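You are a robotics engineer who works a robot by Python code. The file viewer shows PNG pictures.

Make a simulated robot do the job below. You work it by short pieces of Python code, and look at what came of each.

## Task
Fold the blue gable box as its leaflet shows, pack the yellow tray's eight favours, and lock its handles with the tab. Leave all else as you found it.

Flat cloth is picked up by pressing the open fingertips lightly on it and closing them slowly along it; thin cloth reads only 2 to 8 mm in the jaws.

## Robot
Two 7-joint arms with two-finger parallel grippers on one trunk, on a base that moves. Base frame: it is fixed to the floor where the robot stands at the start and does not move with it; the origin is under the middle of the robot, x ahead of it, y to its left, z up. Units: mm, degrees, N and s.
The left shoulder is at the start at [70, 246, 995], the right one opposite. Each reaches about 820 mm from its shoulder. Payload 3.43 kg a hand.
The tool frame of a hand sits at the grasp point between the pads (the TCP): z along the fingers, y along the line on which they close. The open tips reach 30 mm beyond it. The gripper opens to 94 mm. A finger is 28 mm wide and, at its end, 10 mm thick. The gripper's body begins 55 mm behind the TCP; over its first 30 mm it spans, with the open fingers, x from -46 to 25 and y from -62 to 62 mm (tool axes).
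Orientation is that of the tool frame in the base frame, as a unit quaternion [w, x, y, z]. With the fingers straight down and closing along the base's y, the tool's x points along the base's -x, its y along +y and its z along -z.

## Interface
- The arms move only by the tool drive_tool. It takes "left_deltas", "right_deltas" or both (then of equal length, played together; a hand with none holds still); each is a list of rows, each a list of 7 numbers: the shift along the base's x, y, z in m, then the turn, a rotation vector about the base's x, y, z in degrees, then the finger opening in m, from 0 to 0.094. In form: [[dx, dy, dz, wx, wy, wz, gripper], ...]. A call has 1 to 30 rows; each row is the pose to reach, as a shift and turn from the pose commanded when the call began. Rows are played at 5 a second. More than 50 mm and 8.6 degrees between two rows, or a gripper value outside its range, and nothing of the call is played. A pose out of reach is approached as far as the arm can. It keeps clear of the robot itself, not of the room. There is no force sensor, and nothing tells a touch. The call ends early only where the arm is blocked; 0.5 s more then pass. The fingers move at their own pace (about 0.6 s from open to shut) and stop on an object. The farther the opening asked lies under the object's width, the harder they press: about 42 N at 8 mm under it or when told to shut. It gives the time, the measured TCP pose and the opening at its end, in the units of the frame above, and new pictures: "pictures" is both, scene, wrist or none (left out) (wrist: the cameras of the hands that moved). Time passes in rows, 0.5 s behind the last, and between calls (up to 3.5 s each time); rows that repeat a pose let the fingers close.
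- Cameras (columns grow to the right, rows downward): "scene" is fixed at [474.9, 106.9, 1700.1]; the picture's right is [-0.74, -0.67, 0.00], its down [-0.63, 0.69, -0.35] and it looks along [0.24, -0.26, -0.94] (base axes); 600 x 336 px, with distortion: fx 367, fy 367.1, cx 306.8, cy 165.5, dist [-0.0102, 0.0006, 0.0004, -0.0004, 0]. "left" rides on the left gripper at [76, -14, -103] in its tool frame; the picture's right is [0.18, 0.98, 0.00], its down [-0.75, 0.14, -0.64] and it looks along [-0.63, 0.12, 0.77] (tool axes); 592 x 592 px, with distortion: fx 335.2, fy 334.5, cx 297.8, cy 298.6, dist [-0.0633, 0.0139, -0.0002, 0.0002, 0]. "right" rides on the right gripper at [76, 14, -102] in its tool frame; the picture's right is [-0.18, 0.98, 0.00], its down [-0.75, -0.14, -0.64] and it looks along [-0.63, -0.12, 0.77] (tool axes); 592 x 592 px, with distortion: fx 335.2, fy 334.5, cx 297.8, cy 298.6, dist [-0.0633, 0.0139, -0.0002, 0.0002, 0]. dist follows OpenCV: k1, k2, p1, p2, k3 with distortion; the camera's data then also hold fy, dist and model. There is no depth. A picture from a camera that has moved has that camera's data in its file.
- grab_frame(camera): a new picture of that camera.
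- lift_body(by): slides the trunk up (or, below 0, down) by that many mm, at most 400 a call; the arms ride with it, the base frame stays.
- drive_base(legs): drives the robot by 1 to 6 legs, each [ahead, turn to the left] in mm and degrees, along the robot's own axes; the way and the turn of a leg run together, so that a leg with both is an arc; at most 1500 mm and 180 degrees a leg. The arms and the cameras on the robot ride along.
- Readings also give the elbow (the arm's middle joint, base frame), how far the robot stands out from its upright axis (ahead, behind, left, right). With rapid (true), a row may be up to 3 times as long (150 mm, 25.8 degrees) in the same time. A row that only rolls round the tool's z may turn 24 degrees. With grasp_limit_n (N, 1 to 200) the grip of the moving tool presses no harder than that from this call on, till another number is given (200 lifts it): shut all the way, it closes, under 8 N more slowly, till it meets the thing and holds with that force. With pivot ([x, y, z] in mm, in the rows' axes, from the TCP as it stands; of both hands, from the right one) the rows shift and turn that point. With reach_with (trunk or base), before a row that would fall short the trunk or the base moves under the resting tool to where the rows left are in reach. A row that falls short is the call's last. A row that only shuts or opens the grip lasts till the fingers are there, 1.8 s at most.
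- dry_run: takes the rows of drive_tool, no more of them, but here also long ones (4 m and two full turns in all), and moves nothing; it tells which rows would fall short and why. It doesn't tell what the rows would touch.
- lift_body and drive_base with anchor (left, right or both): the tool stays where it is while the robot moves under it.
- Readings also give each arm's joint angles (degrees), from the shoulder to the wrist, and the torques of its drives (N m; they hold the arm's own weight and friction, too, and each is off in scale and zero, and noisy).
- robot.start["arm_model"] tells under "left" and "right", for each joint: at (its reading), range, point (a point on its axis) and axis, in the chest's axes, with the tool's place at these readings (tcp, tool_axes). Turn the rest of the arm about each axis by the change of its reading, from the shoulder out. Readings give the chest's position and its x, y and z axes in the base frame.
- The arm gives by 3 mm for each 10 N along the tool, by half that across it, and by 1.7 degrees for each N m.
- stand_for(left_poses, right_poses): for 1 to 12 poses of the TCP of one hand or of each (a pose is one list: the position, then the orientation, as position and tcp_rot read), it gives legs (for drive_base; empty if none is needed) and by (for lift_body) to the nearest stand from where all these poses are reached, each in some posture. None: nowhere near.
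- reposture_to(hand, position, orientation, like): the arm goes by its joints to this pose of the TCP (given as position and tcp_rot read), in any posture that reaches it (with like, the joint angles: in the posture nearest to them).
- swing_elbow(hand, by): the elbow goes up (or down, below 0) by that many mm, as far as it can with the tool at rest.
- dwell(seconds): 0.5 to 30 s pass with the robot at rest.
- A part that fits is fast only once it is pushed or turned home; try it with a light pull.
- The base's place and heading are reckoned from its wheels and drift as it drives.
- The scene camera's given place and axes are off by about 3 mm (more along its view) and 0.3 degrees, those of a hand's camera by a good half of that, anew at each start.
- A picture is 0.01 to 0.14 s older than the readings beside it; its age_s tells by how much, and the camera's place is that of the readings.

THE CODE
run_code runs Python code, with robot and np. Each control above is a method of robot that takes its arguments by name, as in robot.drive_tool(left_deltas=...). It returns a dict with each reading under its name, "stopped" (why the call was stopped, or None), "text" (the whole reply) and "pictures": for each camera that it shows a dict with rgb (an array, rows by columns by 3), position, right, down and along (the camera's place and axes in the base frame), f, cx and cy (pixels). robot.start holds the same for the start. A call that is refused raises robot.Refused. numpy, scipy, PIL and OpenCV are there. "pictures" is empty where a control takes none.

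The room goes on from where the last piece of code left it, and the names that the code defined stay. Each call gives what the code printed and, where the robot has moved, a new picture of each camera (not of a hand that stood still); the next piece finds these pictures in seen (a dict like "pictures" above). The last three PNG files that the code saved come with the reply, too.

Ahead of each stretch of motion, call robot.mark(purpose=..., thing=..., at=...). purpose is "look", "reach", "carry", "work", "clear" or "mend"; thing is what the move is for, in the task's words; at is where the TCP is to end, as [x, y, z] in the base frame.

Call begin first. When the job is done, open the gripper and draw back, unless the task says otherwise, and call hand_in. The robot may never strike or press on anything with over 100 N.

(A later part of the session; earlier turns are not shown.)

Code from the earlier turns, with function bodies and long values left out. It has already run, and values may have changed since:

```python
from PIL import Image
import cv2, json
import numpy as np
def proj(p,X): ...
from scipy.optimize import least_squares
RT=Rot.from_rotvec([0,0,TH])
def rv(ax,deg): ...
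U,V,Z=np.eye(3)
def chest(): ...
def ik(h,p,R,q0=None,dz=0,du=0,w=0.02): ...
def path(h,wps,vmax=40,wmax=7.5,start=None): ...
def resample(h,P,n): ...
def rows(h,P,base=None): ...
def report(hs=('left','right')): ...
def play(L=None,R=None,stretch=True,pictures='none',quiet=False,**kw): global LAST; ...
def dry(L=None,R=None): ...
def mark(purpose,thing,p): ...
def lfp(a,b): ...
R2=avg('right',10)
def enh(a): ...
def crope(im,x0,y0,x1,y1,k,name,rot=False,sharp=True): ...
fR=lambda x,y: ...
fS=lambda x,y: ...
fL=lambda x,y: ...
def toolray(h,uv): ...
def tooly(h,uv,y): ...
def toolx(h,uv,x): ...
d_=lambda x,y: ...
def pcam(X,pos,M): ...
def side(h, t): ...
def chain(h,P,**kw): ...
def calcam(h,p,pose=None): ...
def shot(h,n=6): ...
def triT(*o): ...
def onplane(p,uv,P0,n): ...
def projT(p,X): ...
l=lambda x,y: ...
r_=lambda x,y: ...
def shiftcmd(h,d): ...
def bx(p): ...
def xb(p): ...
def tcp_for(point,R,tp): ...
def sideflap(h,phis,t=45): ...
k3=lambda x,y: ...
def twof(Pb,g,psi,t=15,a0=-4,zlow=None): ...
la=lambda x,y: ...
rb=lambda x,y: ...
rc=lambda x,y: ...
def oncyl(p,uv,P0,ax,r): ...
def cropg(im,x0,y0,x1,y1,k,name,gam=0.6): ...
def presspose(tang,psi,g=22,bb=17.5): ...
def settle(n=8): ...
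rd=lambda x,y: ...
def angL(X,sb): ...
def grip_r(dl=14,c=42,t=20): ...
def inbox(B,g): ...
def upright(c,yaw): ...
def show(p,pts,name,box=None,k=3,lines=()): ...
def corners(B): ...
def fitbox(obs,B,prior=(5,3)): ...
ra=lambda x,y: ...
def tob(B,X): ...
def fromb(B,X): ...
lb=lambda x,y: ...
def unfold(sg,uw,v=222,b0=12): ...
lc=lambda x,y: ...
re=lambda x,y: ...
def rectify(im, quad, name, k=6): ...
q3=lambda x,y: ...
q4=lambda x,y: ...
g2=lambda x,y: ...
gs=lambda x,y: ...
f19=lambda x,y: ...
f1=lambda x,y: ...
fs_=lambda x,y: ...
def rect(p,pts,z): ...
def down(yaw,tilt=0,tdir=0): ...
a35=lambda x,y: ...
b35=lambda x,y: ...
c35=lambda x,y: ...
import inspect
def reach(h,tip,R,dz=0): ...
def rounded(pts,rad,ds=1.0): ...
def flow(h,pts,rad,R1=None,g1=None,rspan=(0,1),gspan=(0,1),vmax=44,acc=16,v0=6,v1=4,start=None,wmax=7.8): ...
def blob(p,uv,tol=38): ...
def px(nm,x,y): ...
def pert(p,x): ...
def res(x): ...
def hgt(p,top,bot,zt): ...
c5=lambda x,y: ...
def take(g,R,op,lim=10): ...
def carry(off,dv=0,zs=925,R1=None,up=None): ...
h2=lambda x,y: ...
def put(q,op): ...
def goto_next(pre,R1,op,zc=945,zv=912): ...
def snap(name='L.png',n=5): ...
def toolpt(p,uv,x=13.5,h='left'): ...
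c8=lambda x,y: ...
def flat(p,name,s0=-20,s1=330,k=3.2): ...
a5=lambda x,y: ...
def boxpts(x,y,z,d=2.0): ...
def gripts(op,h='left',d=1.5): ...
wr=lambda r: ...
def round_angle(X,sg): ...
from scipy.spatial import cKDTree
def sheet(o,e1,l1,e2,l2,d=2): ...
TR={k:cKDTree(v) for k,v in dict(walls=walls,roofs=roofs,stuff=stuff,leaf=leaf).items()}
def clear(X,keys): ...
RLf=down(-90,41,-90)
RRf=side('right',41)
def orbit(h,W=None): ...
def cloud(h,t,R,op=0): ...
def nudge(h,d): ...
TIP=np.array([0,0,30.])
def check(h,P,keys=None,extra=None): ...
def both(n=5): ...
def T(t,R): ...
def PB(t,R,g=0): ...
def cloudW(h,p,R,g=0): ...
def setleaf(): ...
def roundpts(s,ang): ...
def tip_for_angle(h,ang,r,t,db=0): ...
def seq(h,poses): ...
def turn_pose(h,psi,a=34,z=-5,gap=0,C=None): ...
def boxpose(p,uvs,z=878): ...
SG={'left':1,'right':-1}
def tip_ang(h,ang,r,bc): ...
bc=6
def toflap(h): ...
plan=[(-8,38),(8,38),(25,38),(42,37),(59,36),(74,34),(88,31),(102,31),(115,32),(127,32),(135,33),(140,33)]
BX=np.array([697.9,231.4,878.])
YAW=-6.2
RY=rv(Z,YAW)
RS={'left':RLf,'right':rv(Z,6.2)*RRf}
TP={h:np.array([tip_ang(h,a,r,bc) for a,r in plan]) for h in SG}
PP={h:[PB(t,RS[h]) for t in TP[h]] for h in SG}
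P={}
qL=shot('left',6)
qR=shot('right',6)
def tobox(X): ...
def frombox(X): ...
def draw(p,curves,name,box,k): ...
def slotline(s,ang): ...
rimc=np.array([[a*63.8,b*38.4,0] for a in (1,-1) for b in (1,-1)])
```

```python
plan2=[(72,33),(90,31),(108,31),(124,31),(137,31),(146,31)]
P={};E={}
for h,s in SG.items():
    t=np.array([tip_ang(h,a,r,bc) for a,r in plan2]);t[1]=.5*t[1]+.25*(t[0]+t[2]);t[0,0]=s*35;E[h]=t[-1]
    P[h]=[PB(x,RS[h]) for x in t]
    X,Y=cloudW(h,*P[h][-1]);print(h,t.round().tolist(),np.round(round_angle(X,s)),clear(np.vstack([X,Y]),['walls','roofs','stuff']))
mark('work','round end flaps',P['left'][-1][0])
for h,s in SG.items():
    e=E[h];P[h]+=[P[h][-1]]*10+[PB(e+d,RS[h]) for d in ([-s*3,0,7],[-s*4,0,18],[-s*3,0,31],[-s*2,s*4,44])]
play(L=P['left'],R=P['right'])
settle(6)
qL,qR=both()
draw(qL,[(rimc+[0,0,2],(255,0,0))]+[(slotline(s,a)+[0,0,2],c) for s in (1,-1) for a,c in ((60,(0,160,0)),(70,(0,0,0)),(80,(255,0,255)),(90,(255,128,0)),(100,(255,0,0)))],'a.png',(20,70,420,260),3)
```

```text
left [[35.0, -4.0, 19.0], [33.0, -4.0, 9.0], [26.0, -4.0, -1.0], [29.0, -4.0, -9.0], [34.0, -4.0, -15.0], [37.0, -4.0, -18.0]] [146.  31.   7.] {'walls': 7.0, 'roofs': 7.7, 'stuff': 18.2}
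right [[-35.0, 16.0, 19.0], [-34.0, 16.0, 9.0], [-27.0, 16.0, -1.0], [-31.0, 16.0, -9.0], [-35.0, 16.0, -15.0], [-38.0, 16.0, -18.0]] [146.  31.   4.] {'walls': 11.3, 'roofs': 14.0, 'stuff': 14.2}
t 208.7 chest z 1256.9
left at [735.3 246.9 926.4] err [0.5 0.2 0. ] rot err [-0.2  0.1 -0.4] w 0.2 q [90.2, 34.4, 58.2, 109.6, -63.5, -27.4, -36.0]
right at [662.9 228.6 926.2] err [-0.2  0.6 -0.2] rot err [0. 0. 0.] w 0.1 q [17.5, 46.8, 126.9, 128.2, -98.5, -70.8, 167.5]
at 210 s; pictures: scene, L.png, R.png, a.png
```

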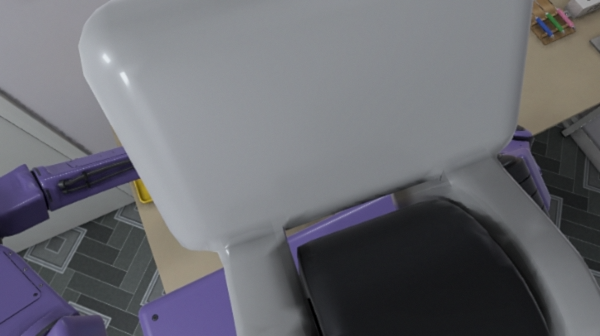

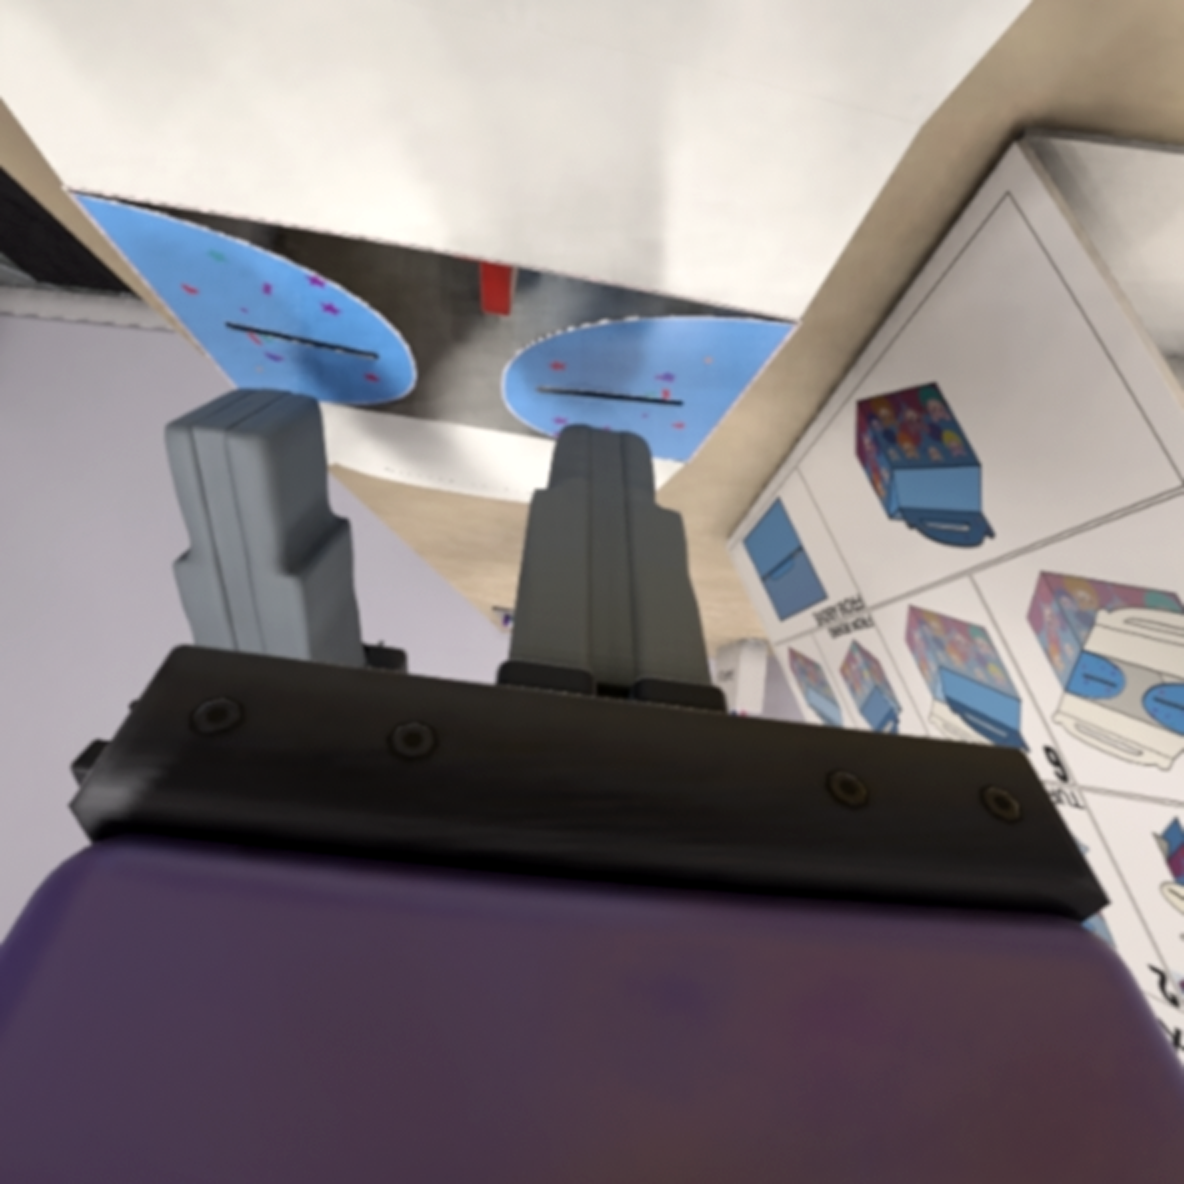

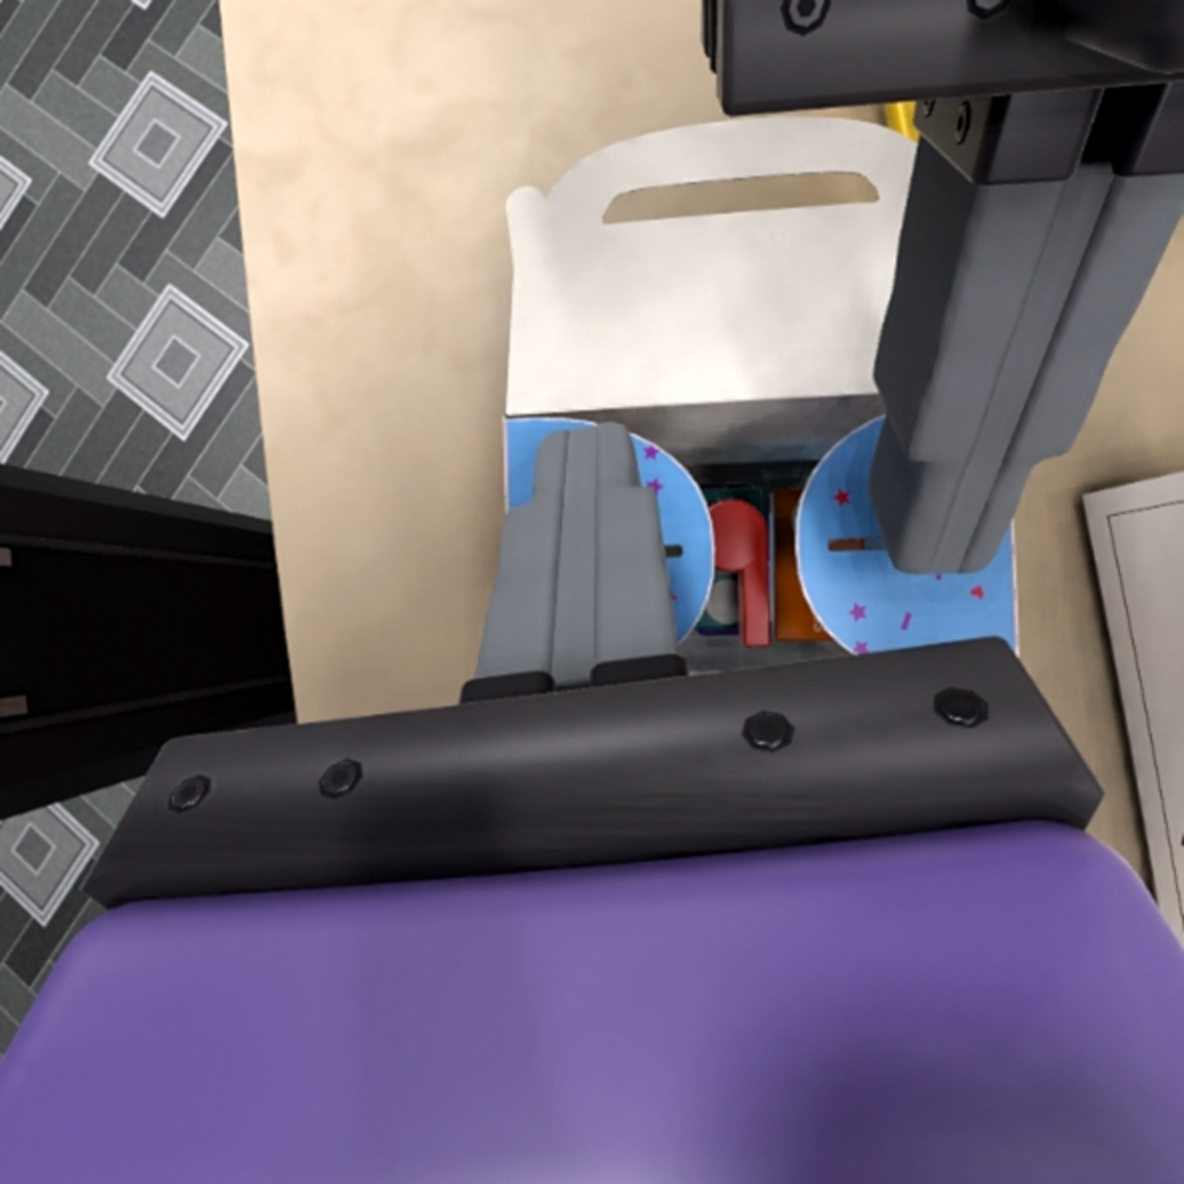

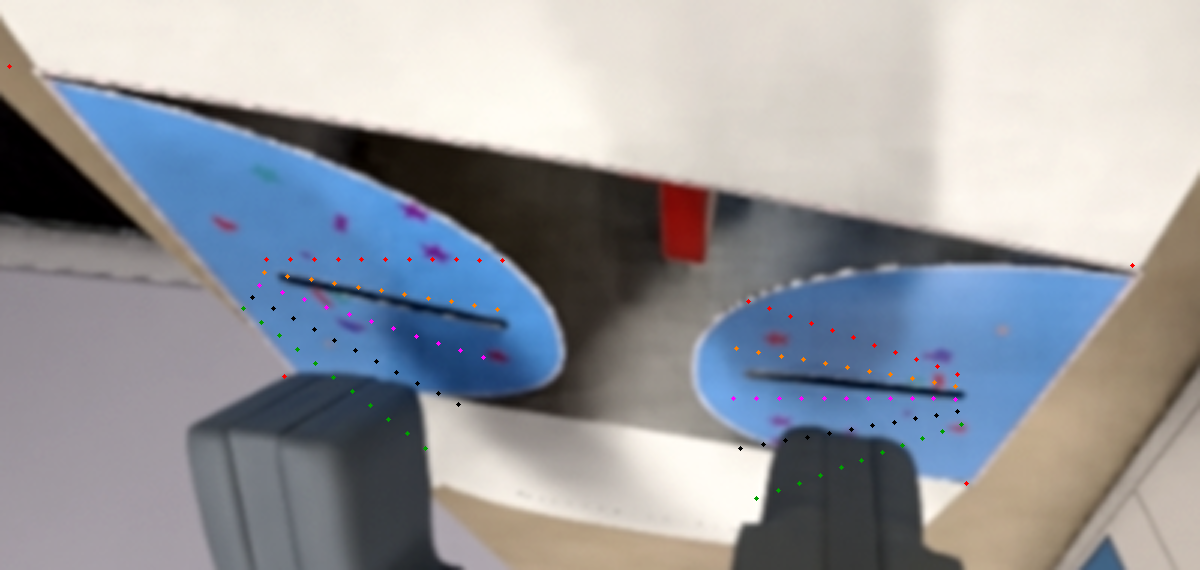

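```python
qL=shot('left',12);qR=shot('right',12)
crope(qL['rgb'],70,180,200,330,8,'a.png')
crope(qR['rgb'],420,200,560,310,8,'b.png')
crope(R2['rgb'],110,180,510,330,3,'c.png')
```

```text
at 210 s; pictures: a.png, b.png, c.png
```

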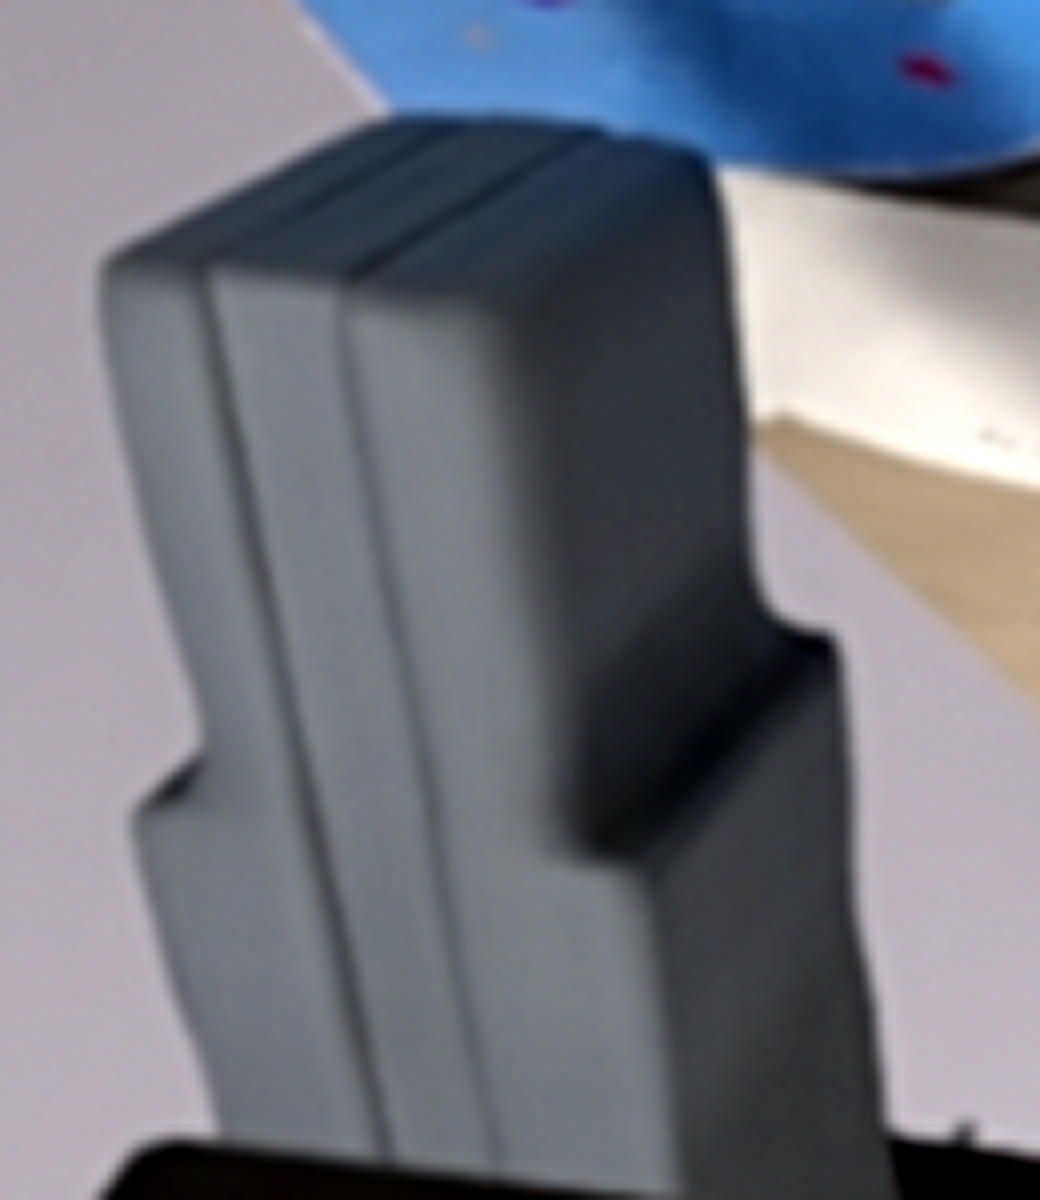

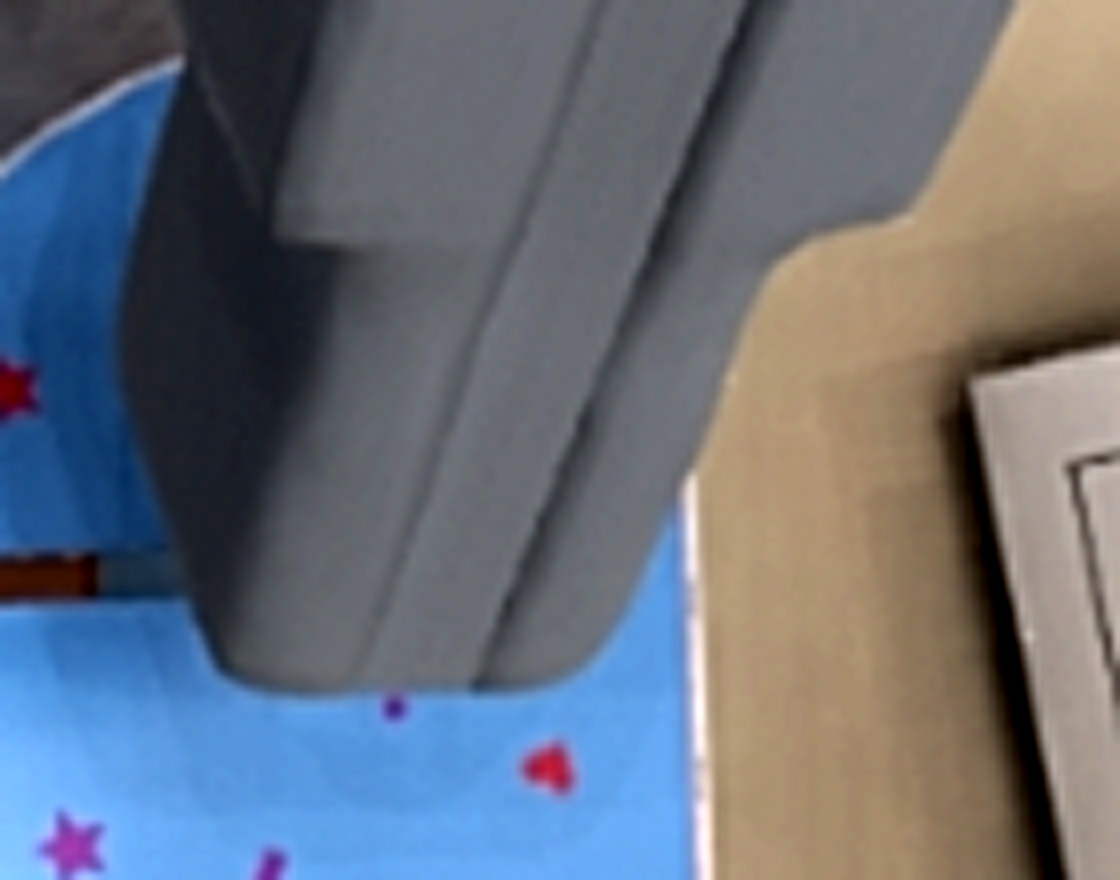

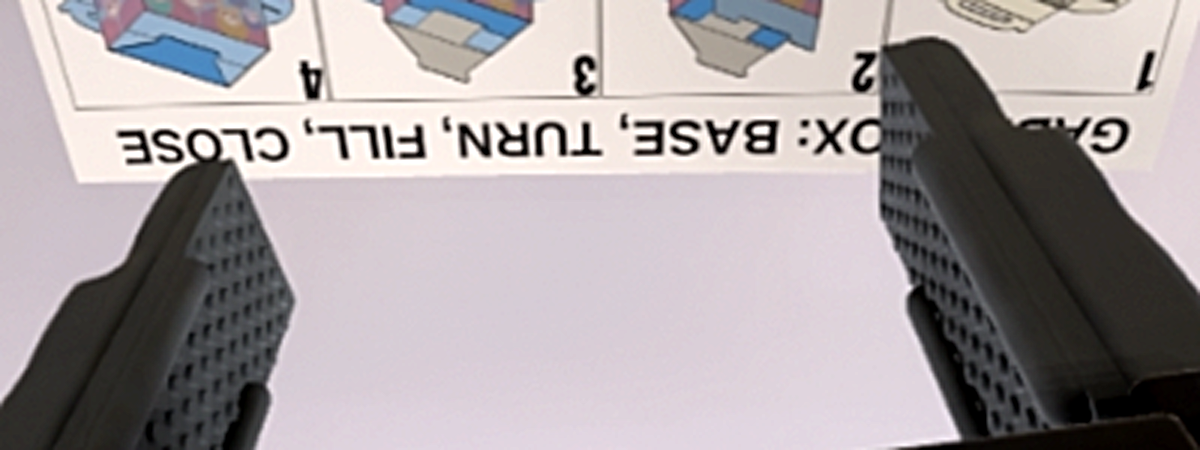

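```python
def fitpose(obs,prior=None):
    """obs: (picture, box-frame point, pixel); fits box x,y,z,yaw with per-picture camera errors"""
    ps=[];[ps.append(o[0]) for o in obs if not any(o[0] is q for q in ps)];ix=[[q is o[0] for q in ps].index(True) for o in obs]
    def res(x):
        C=x[4:].reshape(-1,6);Q=rv(Z,x[3]);r=[(x[2]-878.6)/0.6]
        for (p,m,uv),i in zip(obs,ix): r+=list((projT(pert(p,C[i]),x[:3]+Q.apply(m))[0]-uv)/0.5)
        return np.r_[r,(C/np.array([.9,.9,.9,.2,.2,.2])).ravel()]
    o=least_squares(res,np.r_[BX,YAW,np.zeros(6*len(ps))]);print('fit',o.x[:4].round(1),'cams',o.x[4:].round(1).tolist(),'max res',np.abs(o.fun).max().round(1));return o.x[:3],o.x[3]
c,an=fitpose([(qR,[-63.8,38.5,0],h2(505,415)),(qR,[-36,91.8,-1],h2(602,223)),(qR,[36,91.8,-1],h2(880,199)),(qL,[-63.8,38.5,0],h2(68,189)),(qL,[63.8,38.5,0],h2(800,321)),(qL,[63.8,-38.5,0],h2(688,461))])
BX=c;YAW=an;RY=rv(Z,YAW);setleaf();TR['round']=cKDTree(np.vstack([roundpts(1,86),roundpts(-1,86)]))
TT=60;RO={'left':down(-90,TT,-90),'right':side('right',TT)}
def roof_tip(h,th,r,top):
    s=SG[h];a=np.radians(th);t=np.radians(TT);c=np.array([0,s*(38.8-r*np.sin(a)),r*np.cos(a)]);o=np.array([0,-s*13.5*np.cos(t),13.5*np.sin(t)])
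    return c-o if top else c+o
def roof_at(h,th):
    if th<=30: return roof_tip(h,th,np.interp(th,[-90,-10,15,30],[43,40,44,47]),True)
    return roof_tip(h,th,np.interp(th,[30,45,65],[20,21,23]),False)
def under(h):
    s=SG[h];return flow(h,[T([s*15,s*75,42],RO[h]),T([0,s*152,18],RO[h]),T([0,s*140,-24],RO[h]),T([0,s*112,-35],RO[h]),T([0,s*90,-39],RO[h])],[(30,30),(30,20),(16,14),(10,10)],RY*RO[h],0,rspan=(15,-70),vmax=36)
PU={h:under(h) for h in SG}
for h in SG: print(h,[min(clear(np.vstack(cloudW(h,*x)),TR).values()) for x in PU[h]],'low',[round(min(np.vstack(cloudW(h,*x))[:,2])+878) for x in PU[h]])
thR=[-92,-72,-52,-32,-14,2,16,28,38,47,55,61,64,64];thL=[-110,-92,-72,-52,-32,-14,2,15,26,36,45,53,60,64]
PRf={'right':[PB(roof_at('right',t),RO['right']) for t in thR],'left':[PB(roof_at('left',t) if t>-100 else [0,90,-34],RO['left']) for t in thL]}
for h in SG: print(h,[tobox(p+R.apply(TIP)).round().tolist()[1:] for p,R,g in PRf[h]])
print('hands',[cKDTree(np.vstack(cloudW('left',*a))).query(np.vstack(cloudW('right',*b)))[0].min().round() for a,b in zip(PRf['left'][7:],PRf['right'][7:])])
dry(L=PU['left']+PRf['left'],R=PU['right']+PRf['right'])
for h in SG: print(chain(h,PU[h]),chain(h,PU[h]+PRf[h]))
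```

```text
fit [698.6 229.3 878.5  -6.5] cams [0.5, -0.7, 0.9, 0.1, -0.1, 0.0, -0.5, 0.7, -0.6, -0.1, 0.1, -0.1] max res 3.1
left [15.1, 22.3, 25.2, 21.9, 23.5, 30.2, 22.7, 14.1, 12.3, 7.1, 4.1] low [896, 899, 902, 898, 885, 869, 849, 829, 820, 815, 813]
right [15.1, 19.2, 25.5, 23.2, 20.5, 29.9, 25.1, 14.4, 12.7, 7.3, 4.1] low [896, 899, 903, 900, 892, 882, 866, 845, 834, 829, 827]
left [[90.0, -34.0], [89.0, -13.0], [86.0, 1.0], [78.0, 14.0], [67.0, 23.0], [55.0, 27.0], [44.0, 30.0], [34.0, 31.0], [25.0, 30.0], [20.0, 28.0], [17.0, 27.0], [15.0, 25.0], [13.0, 23.0], [11.0, 22.0]]
right [[-89.0, -13.0], [-86.0, 1.0], [-78.0, 14.0], [-67.0, 23.0], [-55.0, 27.0], [-44.0, 30.0], [-33.0, 31.0], [-24.0, 29.0], [-19.0, 28.0], [-17.0, 26.0], [-14.0, 24.0], [-12.0, 23.0], [-11.0, 22.0], [-11.0, 22.0]]
hands [np.float64(44.0), np.float64(31.0), np.float64(23.0), np.float64(18.0), np.float64(14.0), np.float64(11.0), np.float64(9.0)]
left 25 every row is in reach
right 25 every row is in reach
(array([ 57.5,  54.7,  76.2, 100.7, -24.6, -38.1, -97.3]), 0.00044645511113122787) (array([ 69.8,  48.2,  69.6, 110.7, -35.7, -25.3, -81.2]), 5.9825725814920574e-05)
(array([ -0.1,  61.1, 137.2, 110.5, -54.4, -44. , 102. ]), 0.0012037803021047327) (array([ 11.6,  56.6, 129.6, 120.2, -76.2, -41. , 129.9]), 3.396354794863494e-08)
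at 210 s; pictures: scene
```

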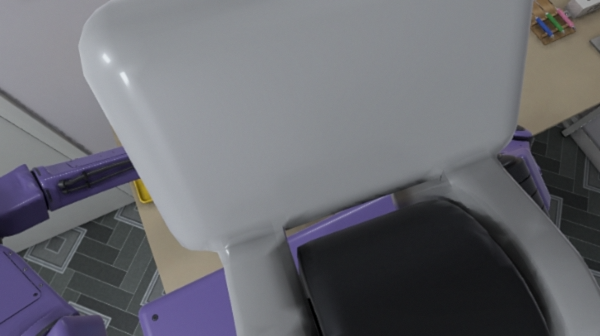

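```python
def under(h):
    s=SG[h];return flow(h,[T([s*15,s*75,42],RO[h]),T([0,s*152,18],RO[h]),T([0,s*140,-22],RO[h]),T([0,s*114,-32],RO[h]),T([0,s*93,-36.5],RO[h])],[(30,30),(30,20),(16,14),(10,10)],RY*RO[h],0,rspan=(15,-70),vmax=36)
PU={h:under(h) for h in SG}
for h in SG: print(h,[min(clear(np.vstack(cloudW(h,*x)),TR).values()) for x in PU[h]])
mark('reach','roof flaps of the box',PU['right'][-1][0])
play(L=PU['left'],R=PU['right'])
qL,qR=both()
```

```text
left [15.1, 22.1, 25.3, 22.0, 22.3, 30.1, 24.5, 13.2, 10.8, 6.1, 3.4]
right [15.1, 18.8, 25.5, 23.8, 19.7, 29.5, 26.5, 14.0, 11.2, 6.2, 3.4]
t 212.3 chest z 1257.0
left at [712.6 347.8 857.7] err [0.5 0.3 0.7] rot err [-0.1 -0.1 -0.5] w 0.2 q [56.8, 55.3, 77.5, 100.9, -25.6, -39.1, -96.3]
right at [683.9 112.  857.8] err [-1.2  1.   0.8] rot err [ 0.  -0.1 -0. ] w 0.1 q [16.8, 67.7, 116.8, 111.0, -42.4, -35.8, 91.5]
at 212 s; pictures: scene, right, left, L.png, R.png
```

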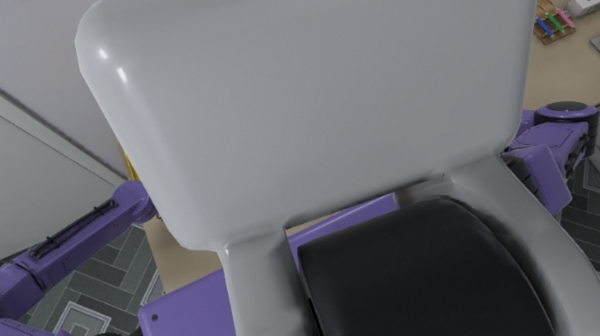

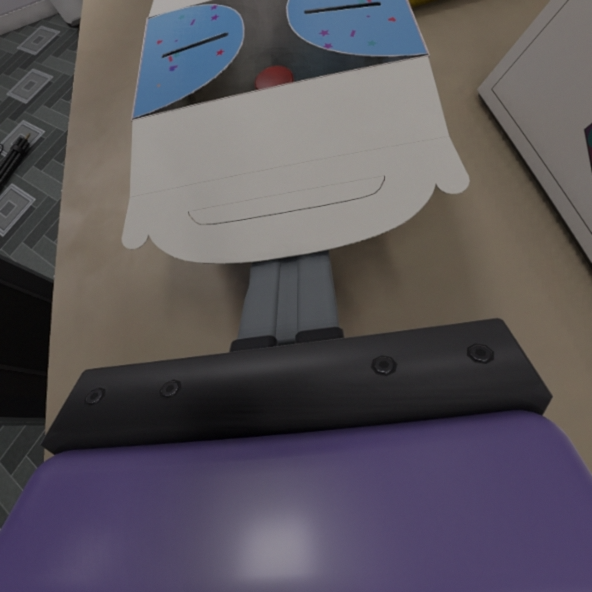

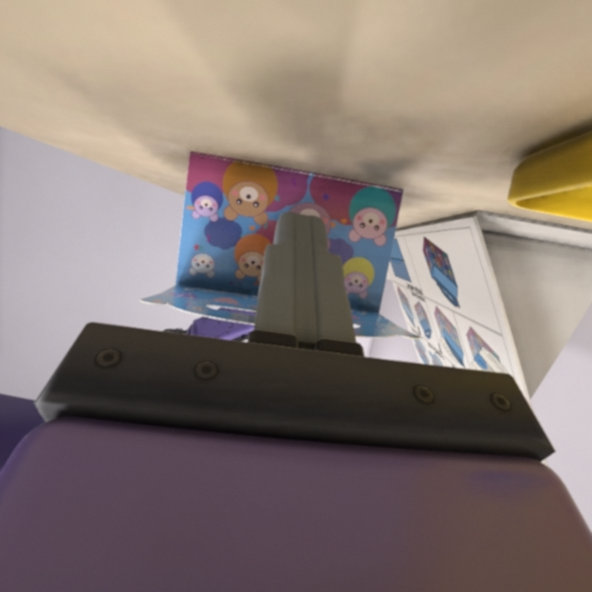

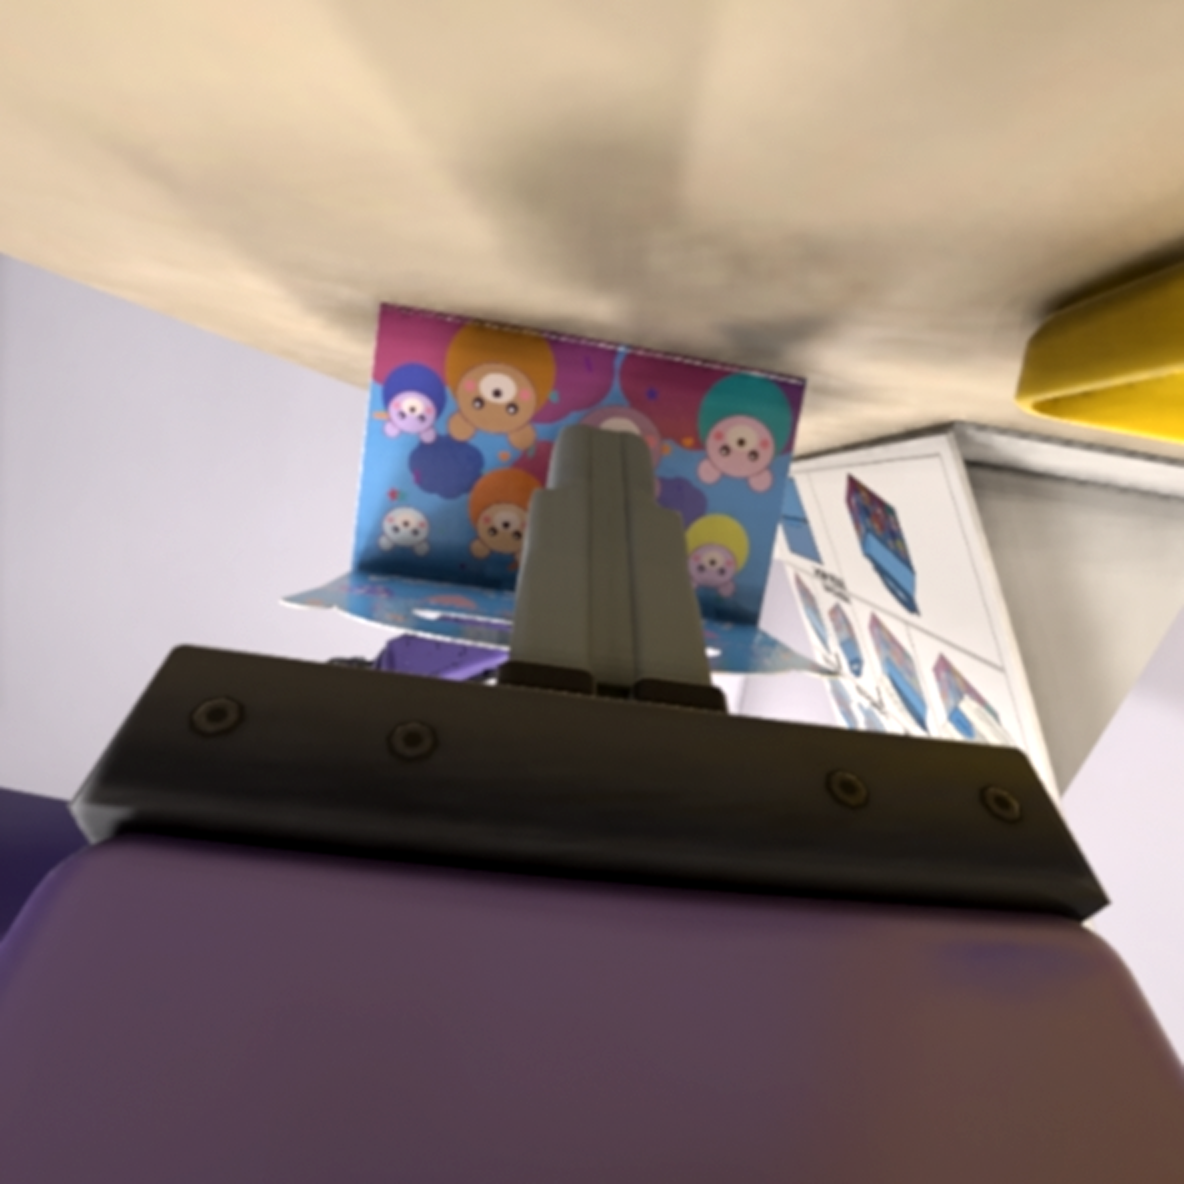

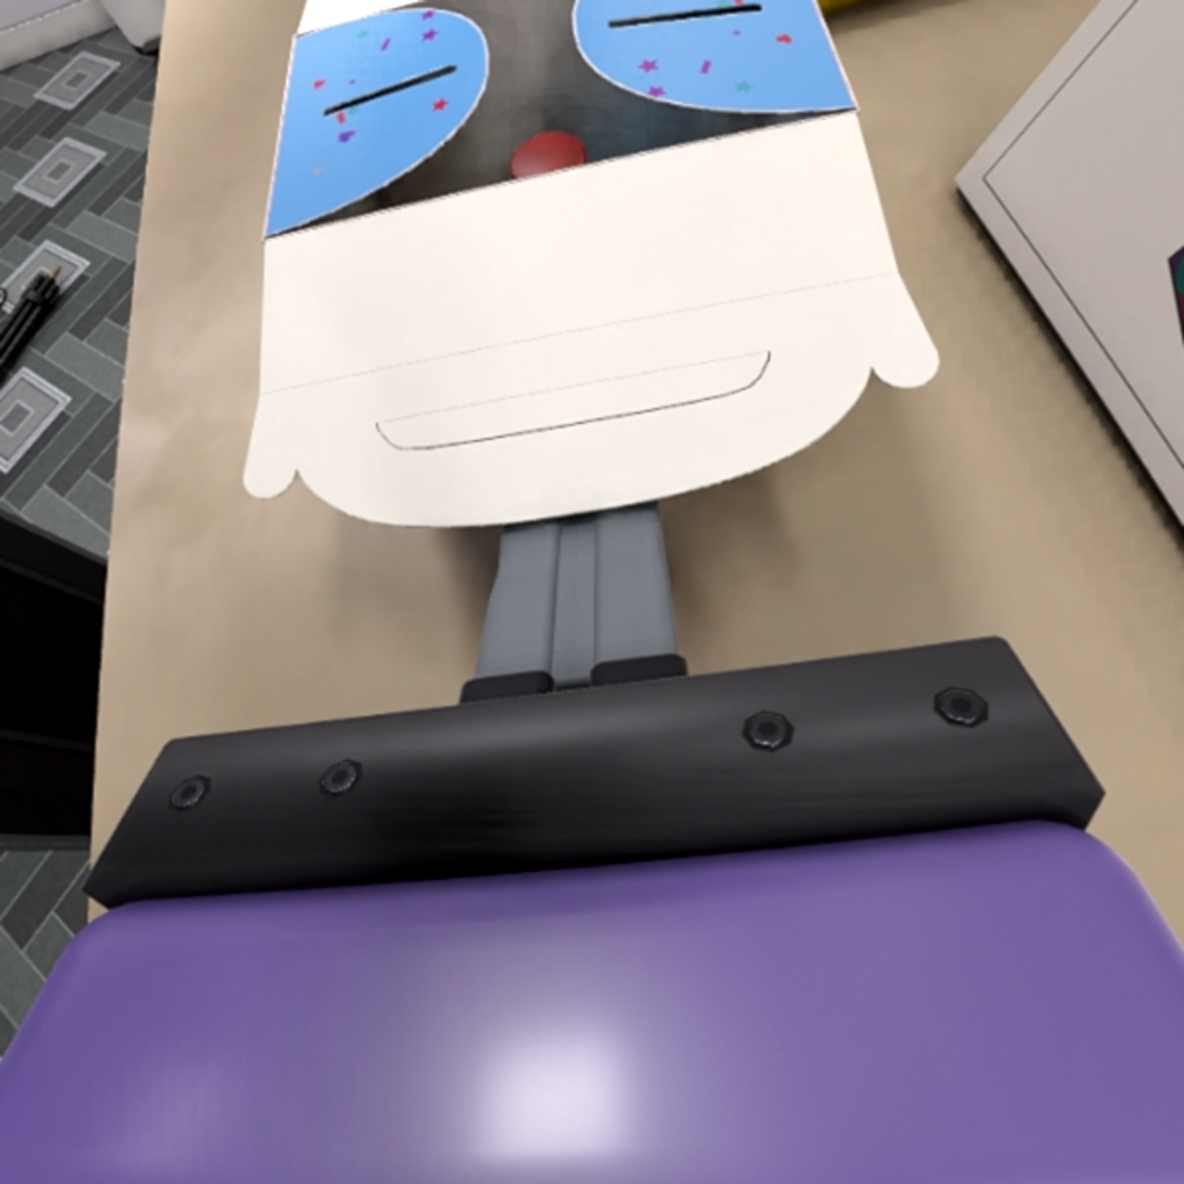

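```python
pTab=qR
c,an=fitpose([(qR,[-63.8,38.5,0],h2(297,35)),(qR,[-63.8,-38.5,0],h2(266,238)),(qR,[63.8,-38.5,0],h2(858,110)),(qL,[-63.8,38.5,-77.6],h2(381,303)),(qL,[63.8,38.5,-77.6],h2(806,380)),(qL,[-63.8,38.5,0],h2(352,571)),(qL,[63.8,38.5,0],h2(758,626))])
BX=c;YAW=an;RY=rv(Z,YAW)
for nm,u in [('hinge',(266,238)),('hinge',(858,110)),('crease',(260,392)),('crease',(897,273)),('tab base',(377,423)),('tab base',(770,351)),('tab top',(410,449)),('tab top',(580,424)),('tab top',(740,391)),('top',(595,514)),('notch',(297,470)),('ear',(262,498)),('ear',(243,478))]:
    print(nm,tobox(onplane(qR,h2(*u),frombox([0,-38.5,0]),RY.apply([0,-.02,1]))).round(1))
thR=[-104,-88,-70,-52,-34,-16,0,15];thL=[-115,-104,-88,-70,-52,-34,-16,0]
def ra(h,t): return roof_at(h,t) if t>-100 else np.array([0,SG[h]*91,{-104:-25,-115:-33}[t]])
mark('work','roof flaps of the box',T(ra('right',15),RO['right']))
play(L=[PB(ra('left',t),RO['left']) for t in thL],R=[PB(ra('right',t),RO['right']) for t in thR])
qL,qR=both()
```

```text
fit [698.5 230.8 878.6  -6.2] cams [0.4, -0.4, 0.2, 0.2, -0.0, -0.2, -0.4, 0.4, -0.3, 0.1, 0.0, -0.0] max res 1.1
hinge [-64.1 -39.7  -0. ]
hinge [ 62.7 -39.3  -0. ]
crease [-61.3 -81.5  -0.9]
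crease [ 59.4 -81.5  -0.9]
tab base [-36.3 -94.   -1.1]
tab base [ 34.9 -93.6  -1.1]
tab top [ -29.8 -100.8   -1.2]
tab top [   1.  -101.8   -1.3]
tab top [  28.5 -100.6   -1.2]
top [   2.  -119.3   -1.6]
notch [ -51.9 -100.9   -1.2]
ear [ -58.6 -105.4   -1.3]
ear [ -63.  -100.4   -1.2]
t 214.5 chest z 1257.0
left at [707.7 302.7 923.8] err [1.4 0.9 0.3] rot err [ 0.  -0.1 -0.2] w 0.2 q [69.2, 54.8, 71.6, 112.5, -33.6, -30.8, -82.5]
right at [690.6 171.5 923.7] err [-1.4  0.5 -0.7] rot err [ 0.1 -0.  -0.4] w 0.1 q [32.4, 67.2, 106.9, 122.2, -61.9, -29.4, 117.5]
at 215 s; pictures: scene, right, left, L.png, R.png
```

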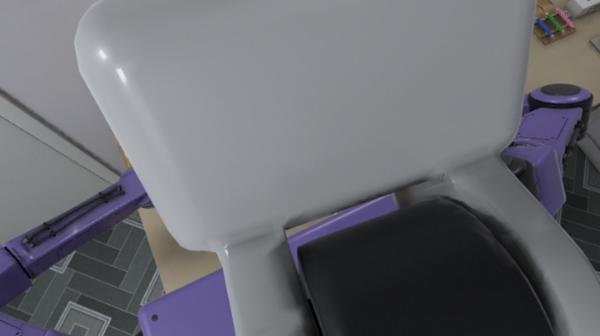

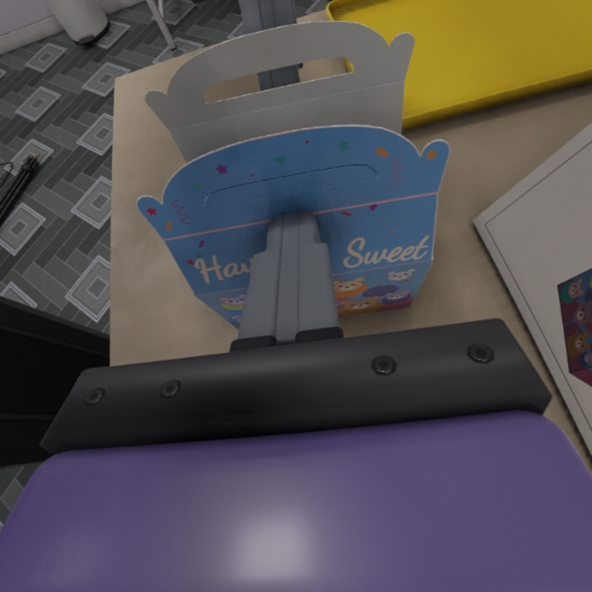

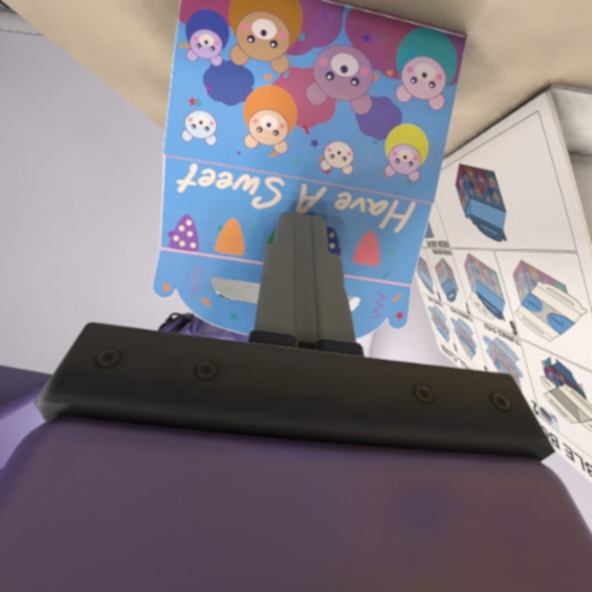

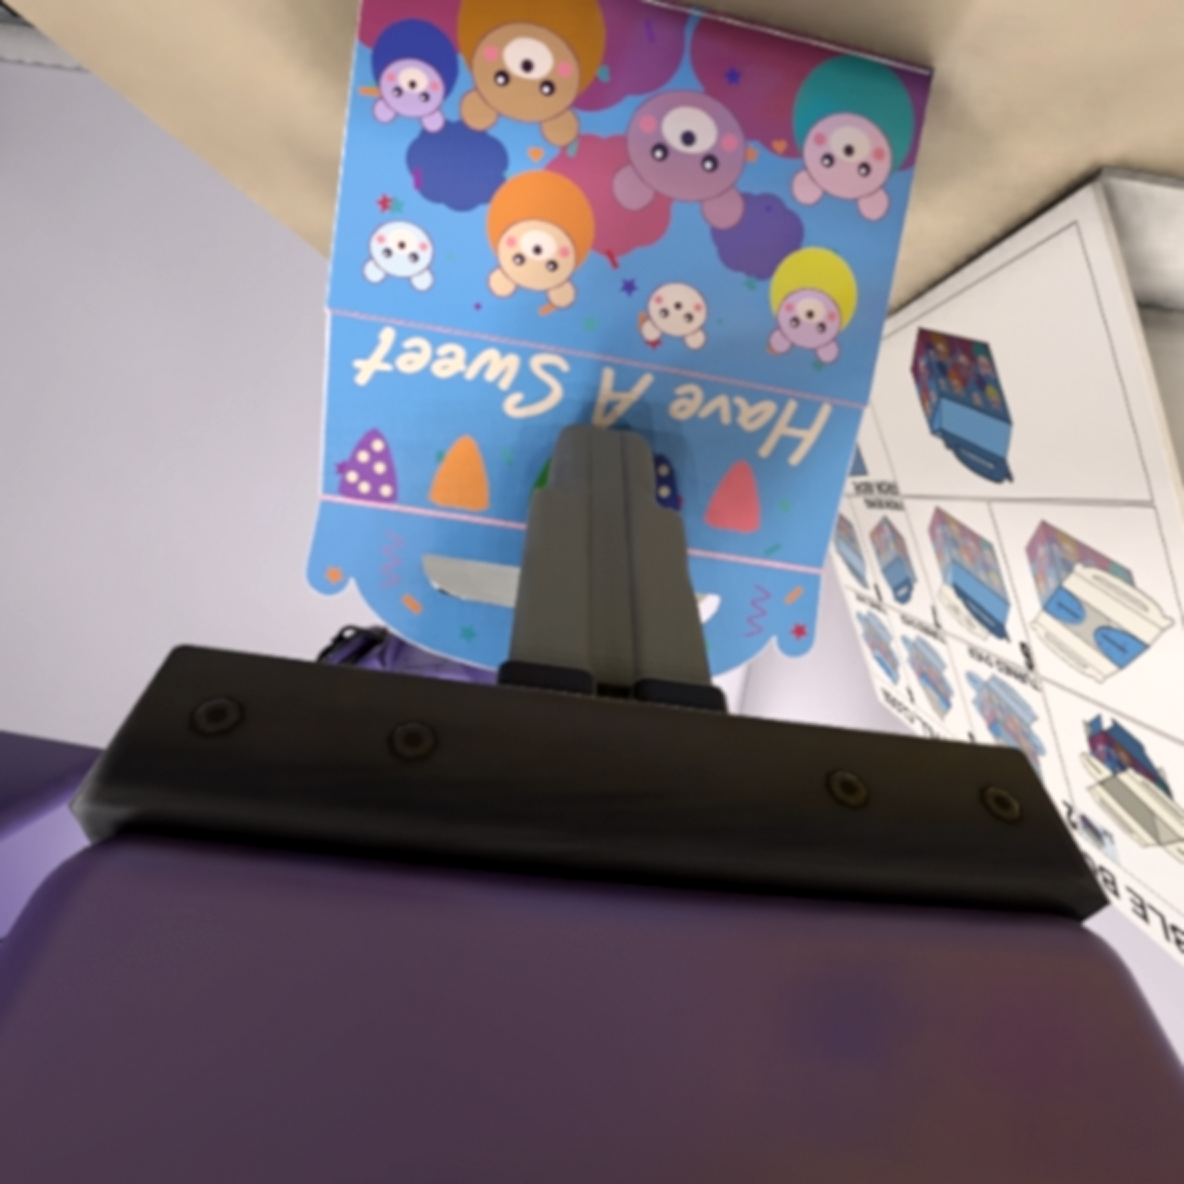

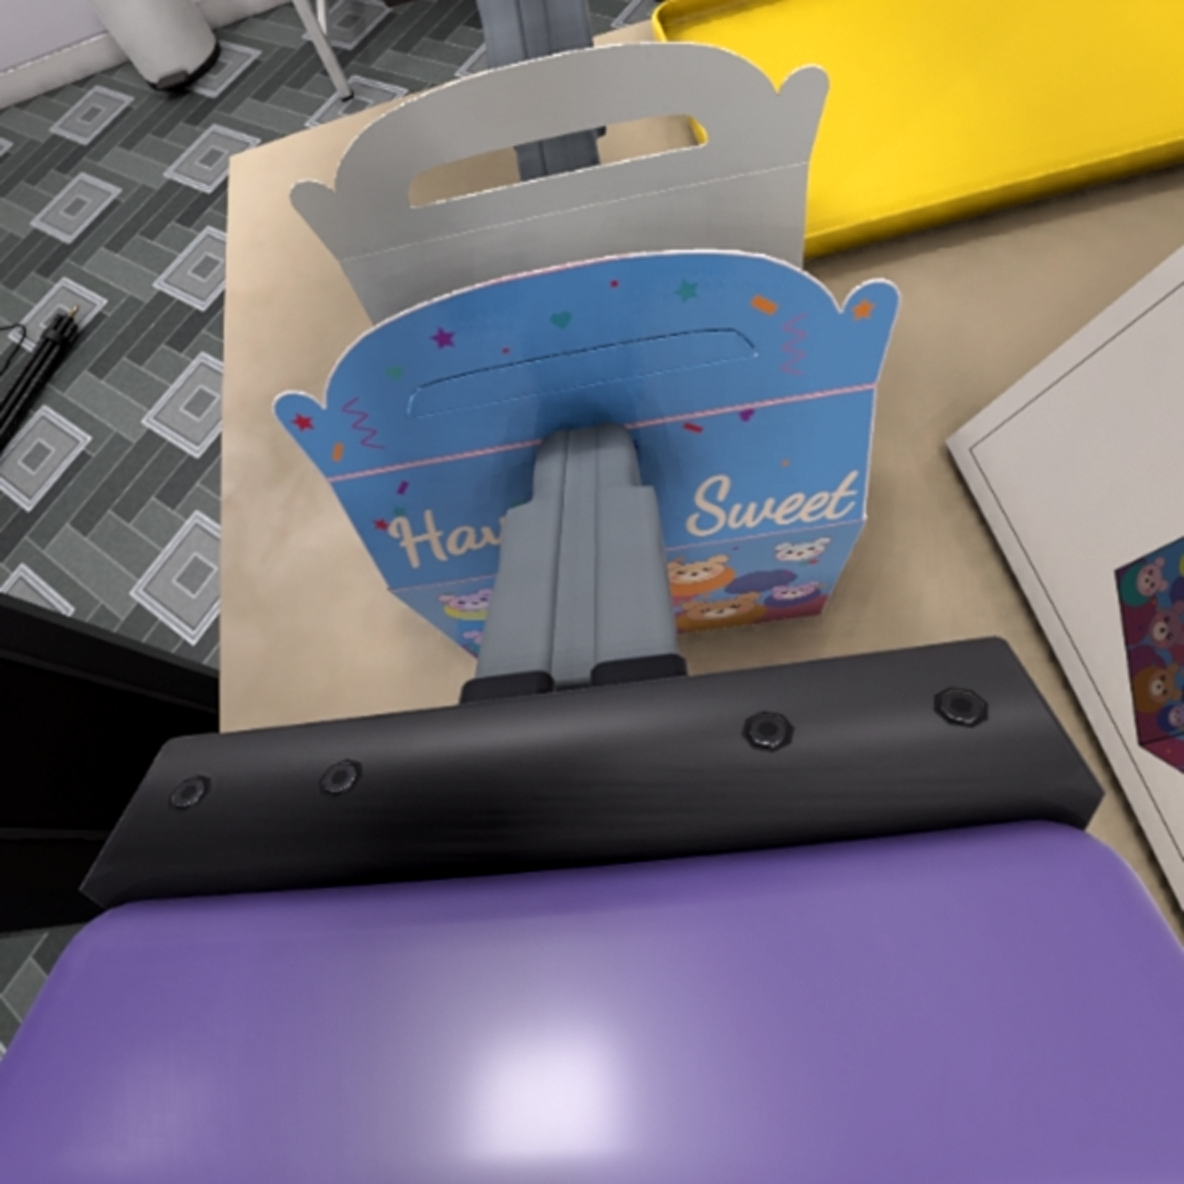

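```python
c,an=fitpose([(qR,[-63.8,-38.8,0],h2(388,590)),(qR,[63.8,-38.8,0],h2(866,518)),(qR,[63.8,-38.8,-77.6],h2(822,615)),(qL,[63.8,38.8,-77.6],h2(932,71)),(qL,[-63.8,38.8,0],h2(327,309)),(qL,[63.8,38.8,0],h2(868,407))])
def roofang(p,uv,s,a,L=42.0,C=None,an=None):
    C=BX if C is None else C;Q=RY if an is None else rv(Z,an);ths=np.arange(-40,100,.25)
    X=C+Q.apply(np.c_[np.full(len(ths),a),s*(38.7-L*np.sin(np.radians(ths))),L*np.cos(np.radians(ths))]);e=np.linalg.norm(proj(p,RT.apply(X))-h2(*uv),axis=1);return float(ths[e.argmin()]),round(float(e.min()),1)
print('tab',roofang(qR,(330,480),-1,-60.4,C=c,an=an),roofang(qR,(876,385),-1,60.4,C=c,an=an))
print('hole',roofang(qR,(342,260),1,-60.4,C=c,an=an),roofang(qR,(808,162),1,60.4,C=c,an=an))
```

```text
fit [698.9 230.2 879.   -6.4] cams [0.4, -0.6, -0.5, 0.1, 0.1, -0.1, -0.4, 0.6, -0.4, 0.2, 0.0, -0.0] max res 1.1
tab (15.75, 1.5) (17.25, 2.0)
hole (1.0, 0.6) (0.0, 2.7)
at 215 s; pictures: none, as the robot has not moved
```

```python
BX=np.array([698.7,230.5,878.7]);YAW=-6.3;RY=rv(Z,YAW)
thR=[26,35,43,51,58,63,64,64];thL=[13,24,33,41,49,56,61,63]
mark('work','roof flaps and handles of the box',T(roof_at('right',64),RO['right']))
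play(L=[PB(roof_at('left',t),RO['left']) for t in thL],R=[PB(roof_at('right',t),RO['right']) for t in thR])
qL,qR=both()
```

```text
t 216.4 chest z 1255.5
left at [702.9 269.7 916.4] err [0.1 1.7 0.7] rot err [ 0.  -0.1 -0.1] w 0.2 q [69.8, 48.7, 69.8, 111.3, -36.4, -25.4, -80.6]
right at [695.4 194.6 915.7] err [0.8 1.3 0.3] rot err [ 0.1 -0.1 -0.2] w 0.1 q [32.9, 62.5, 105.9, 120.5, -69.2, -28.5, 123.7]
at 217 s; pictures: scene, right, left, L.png, R.png
```

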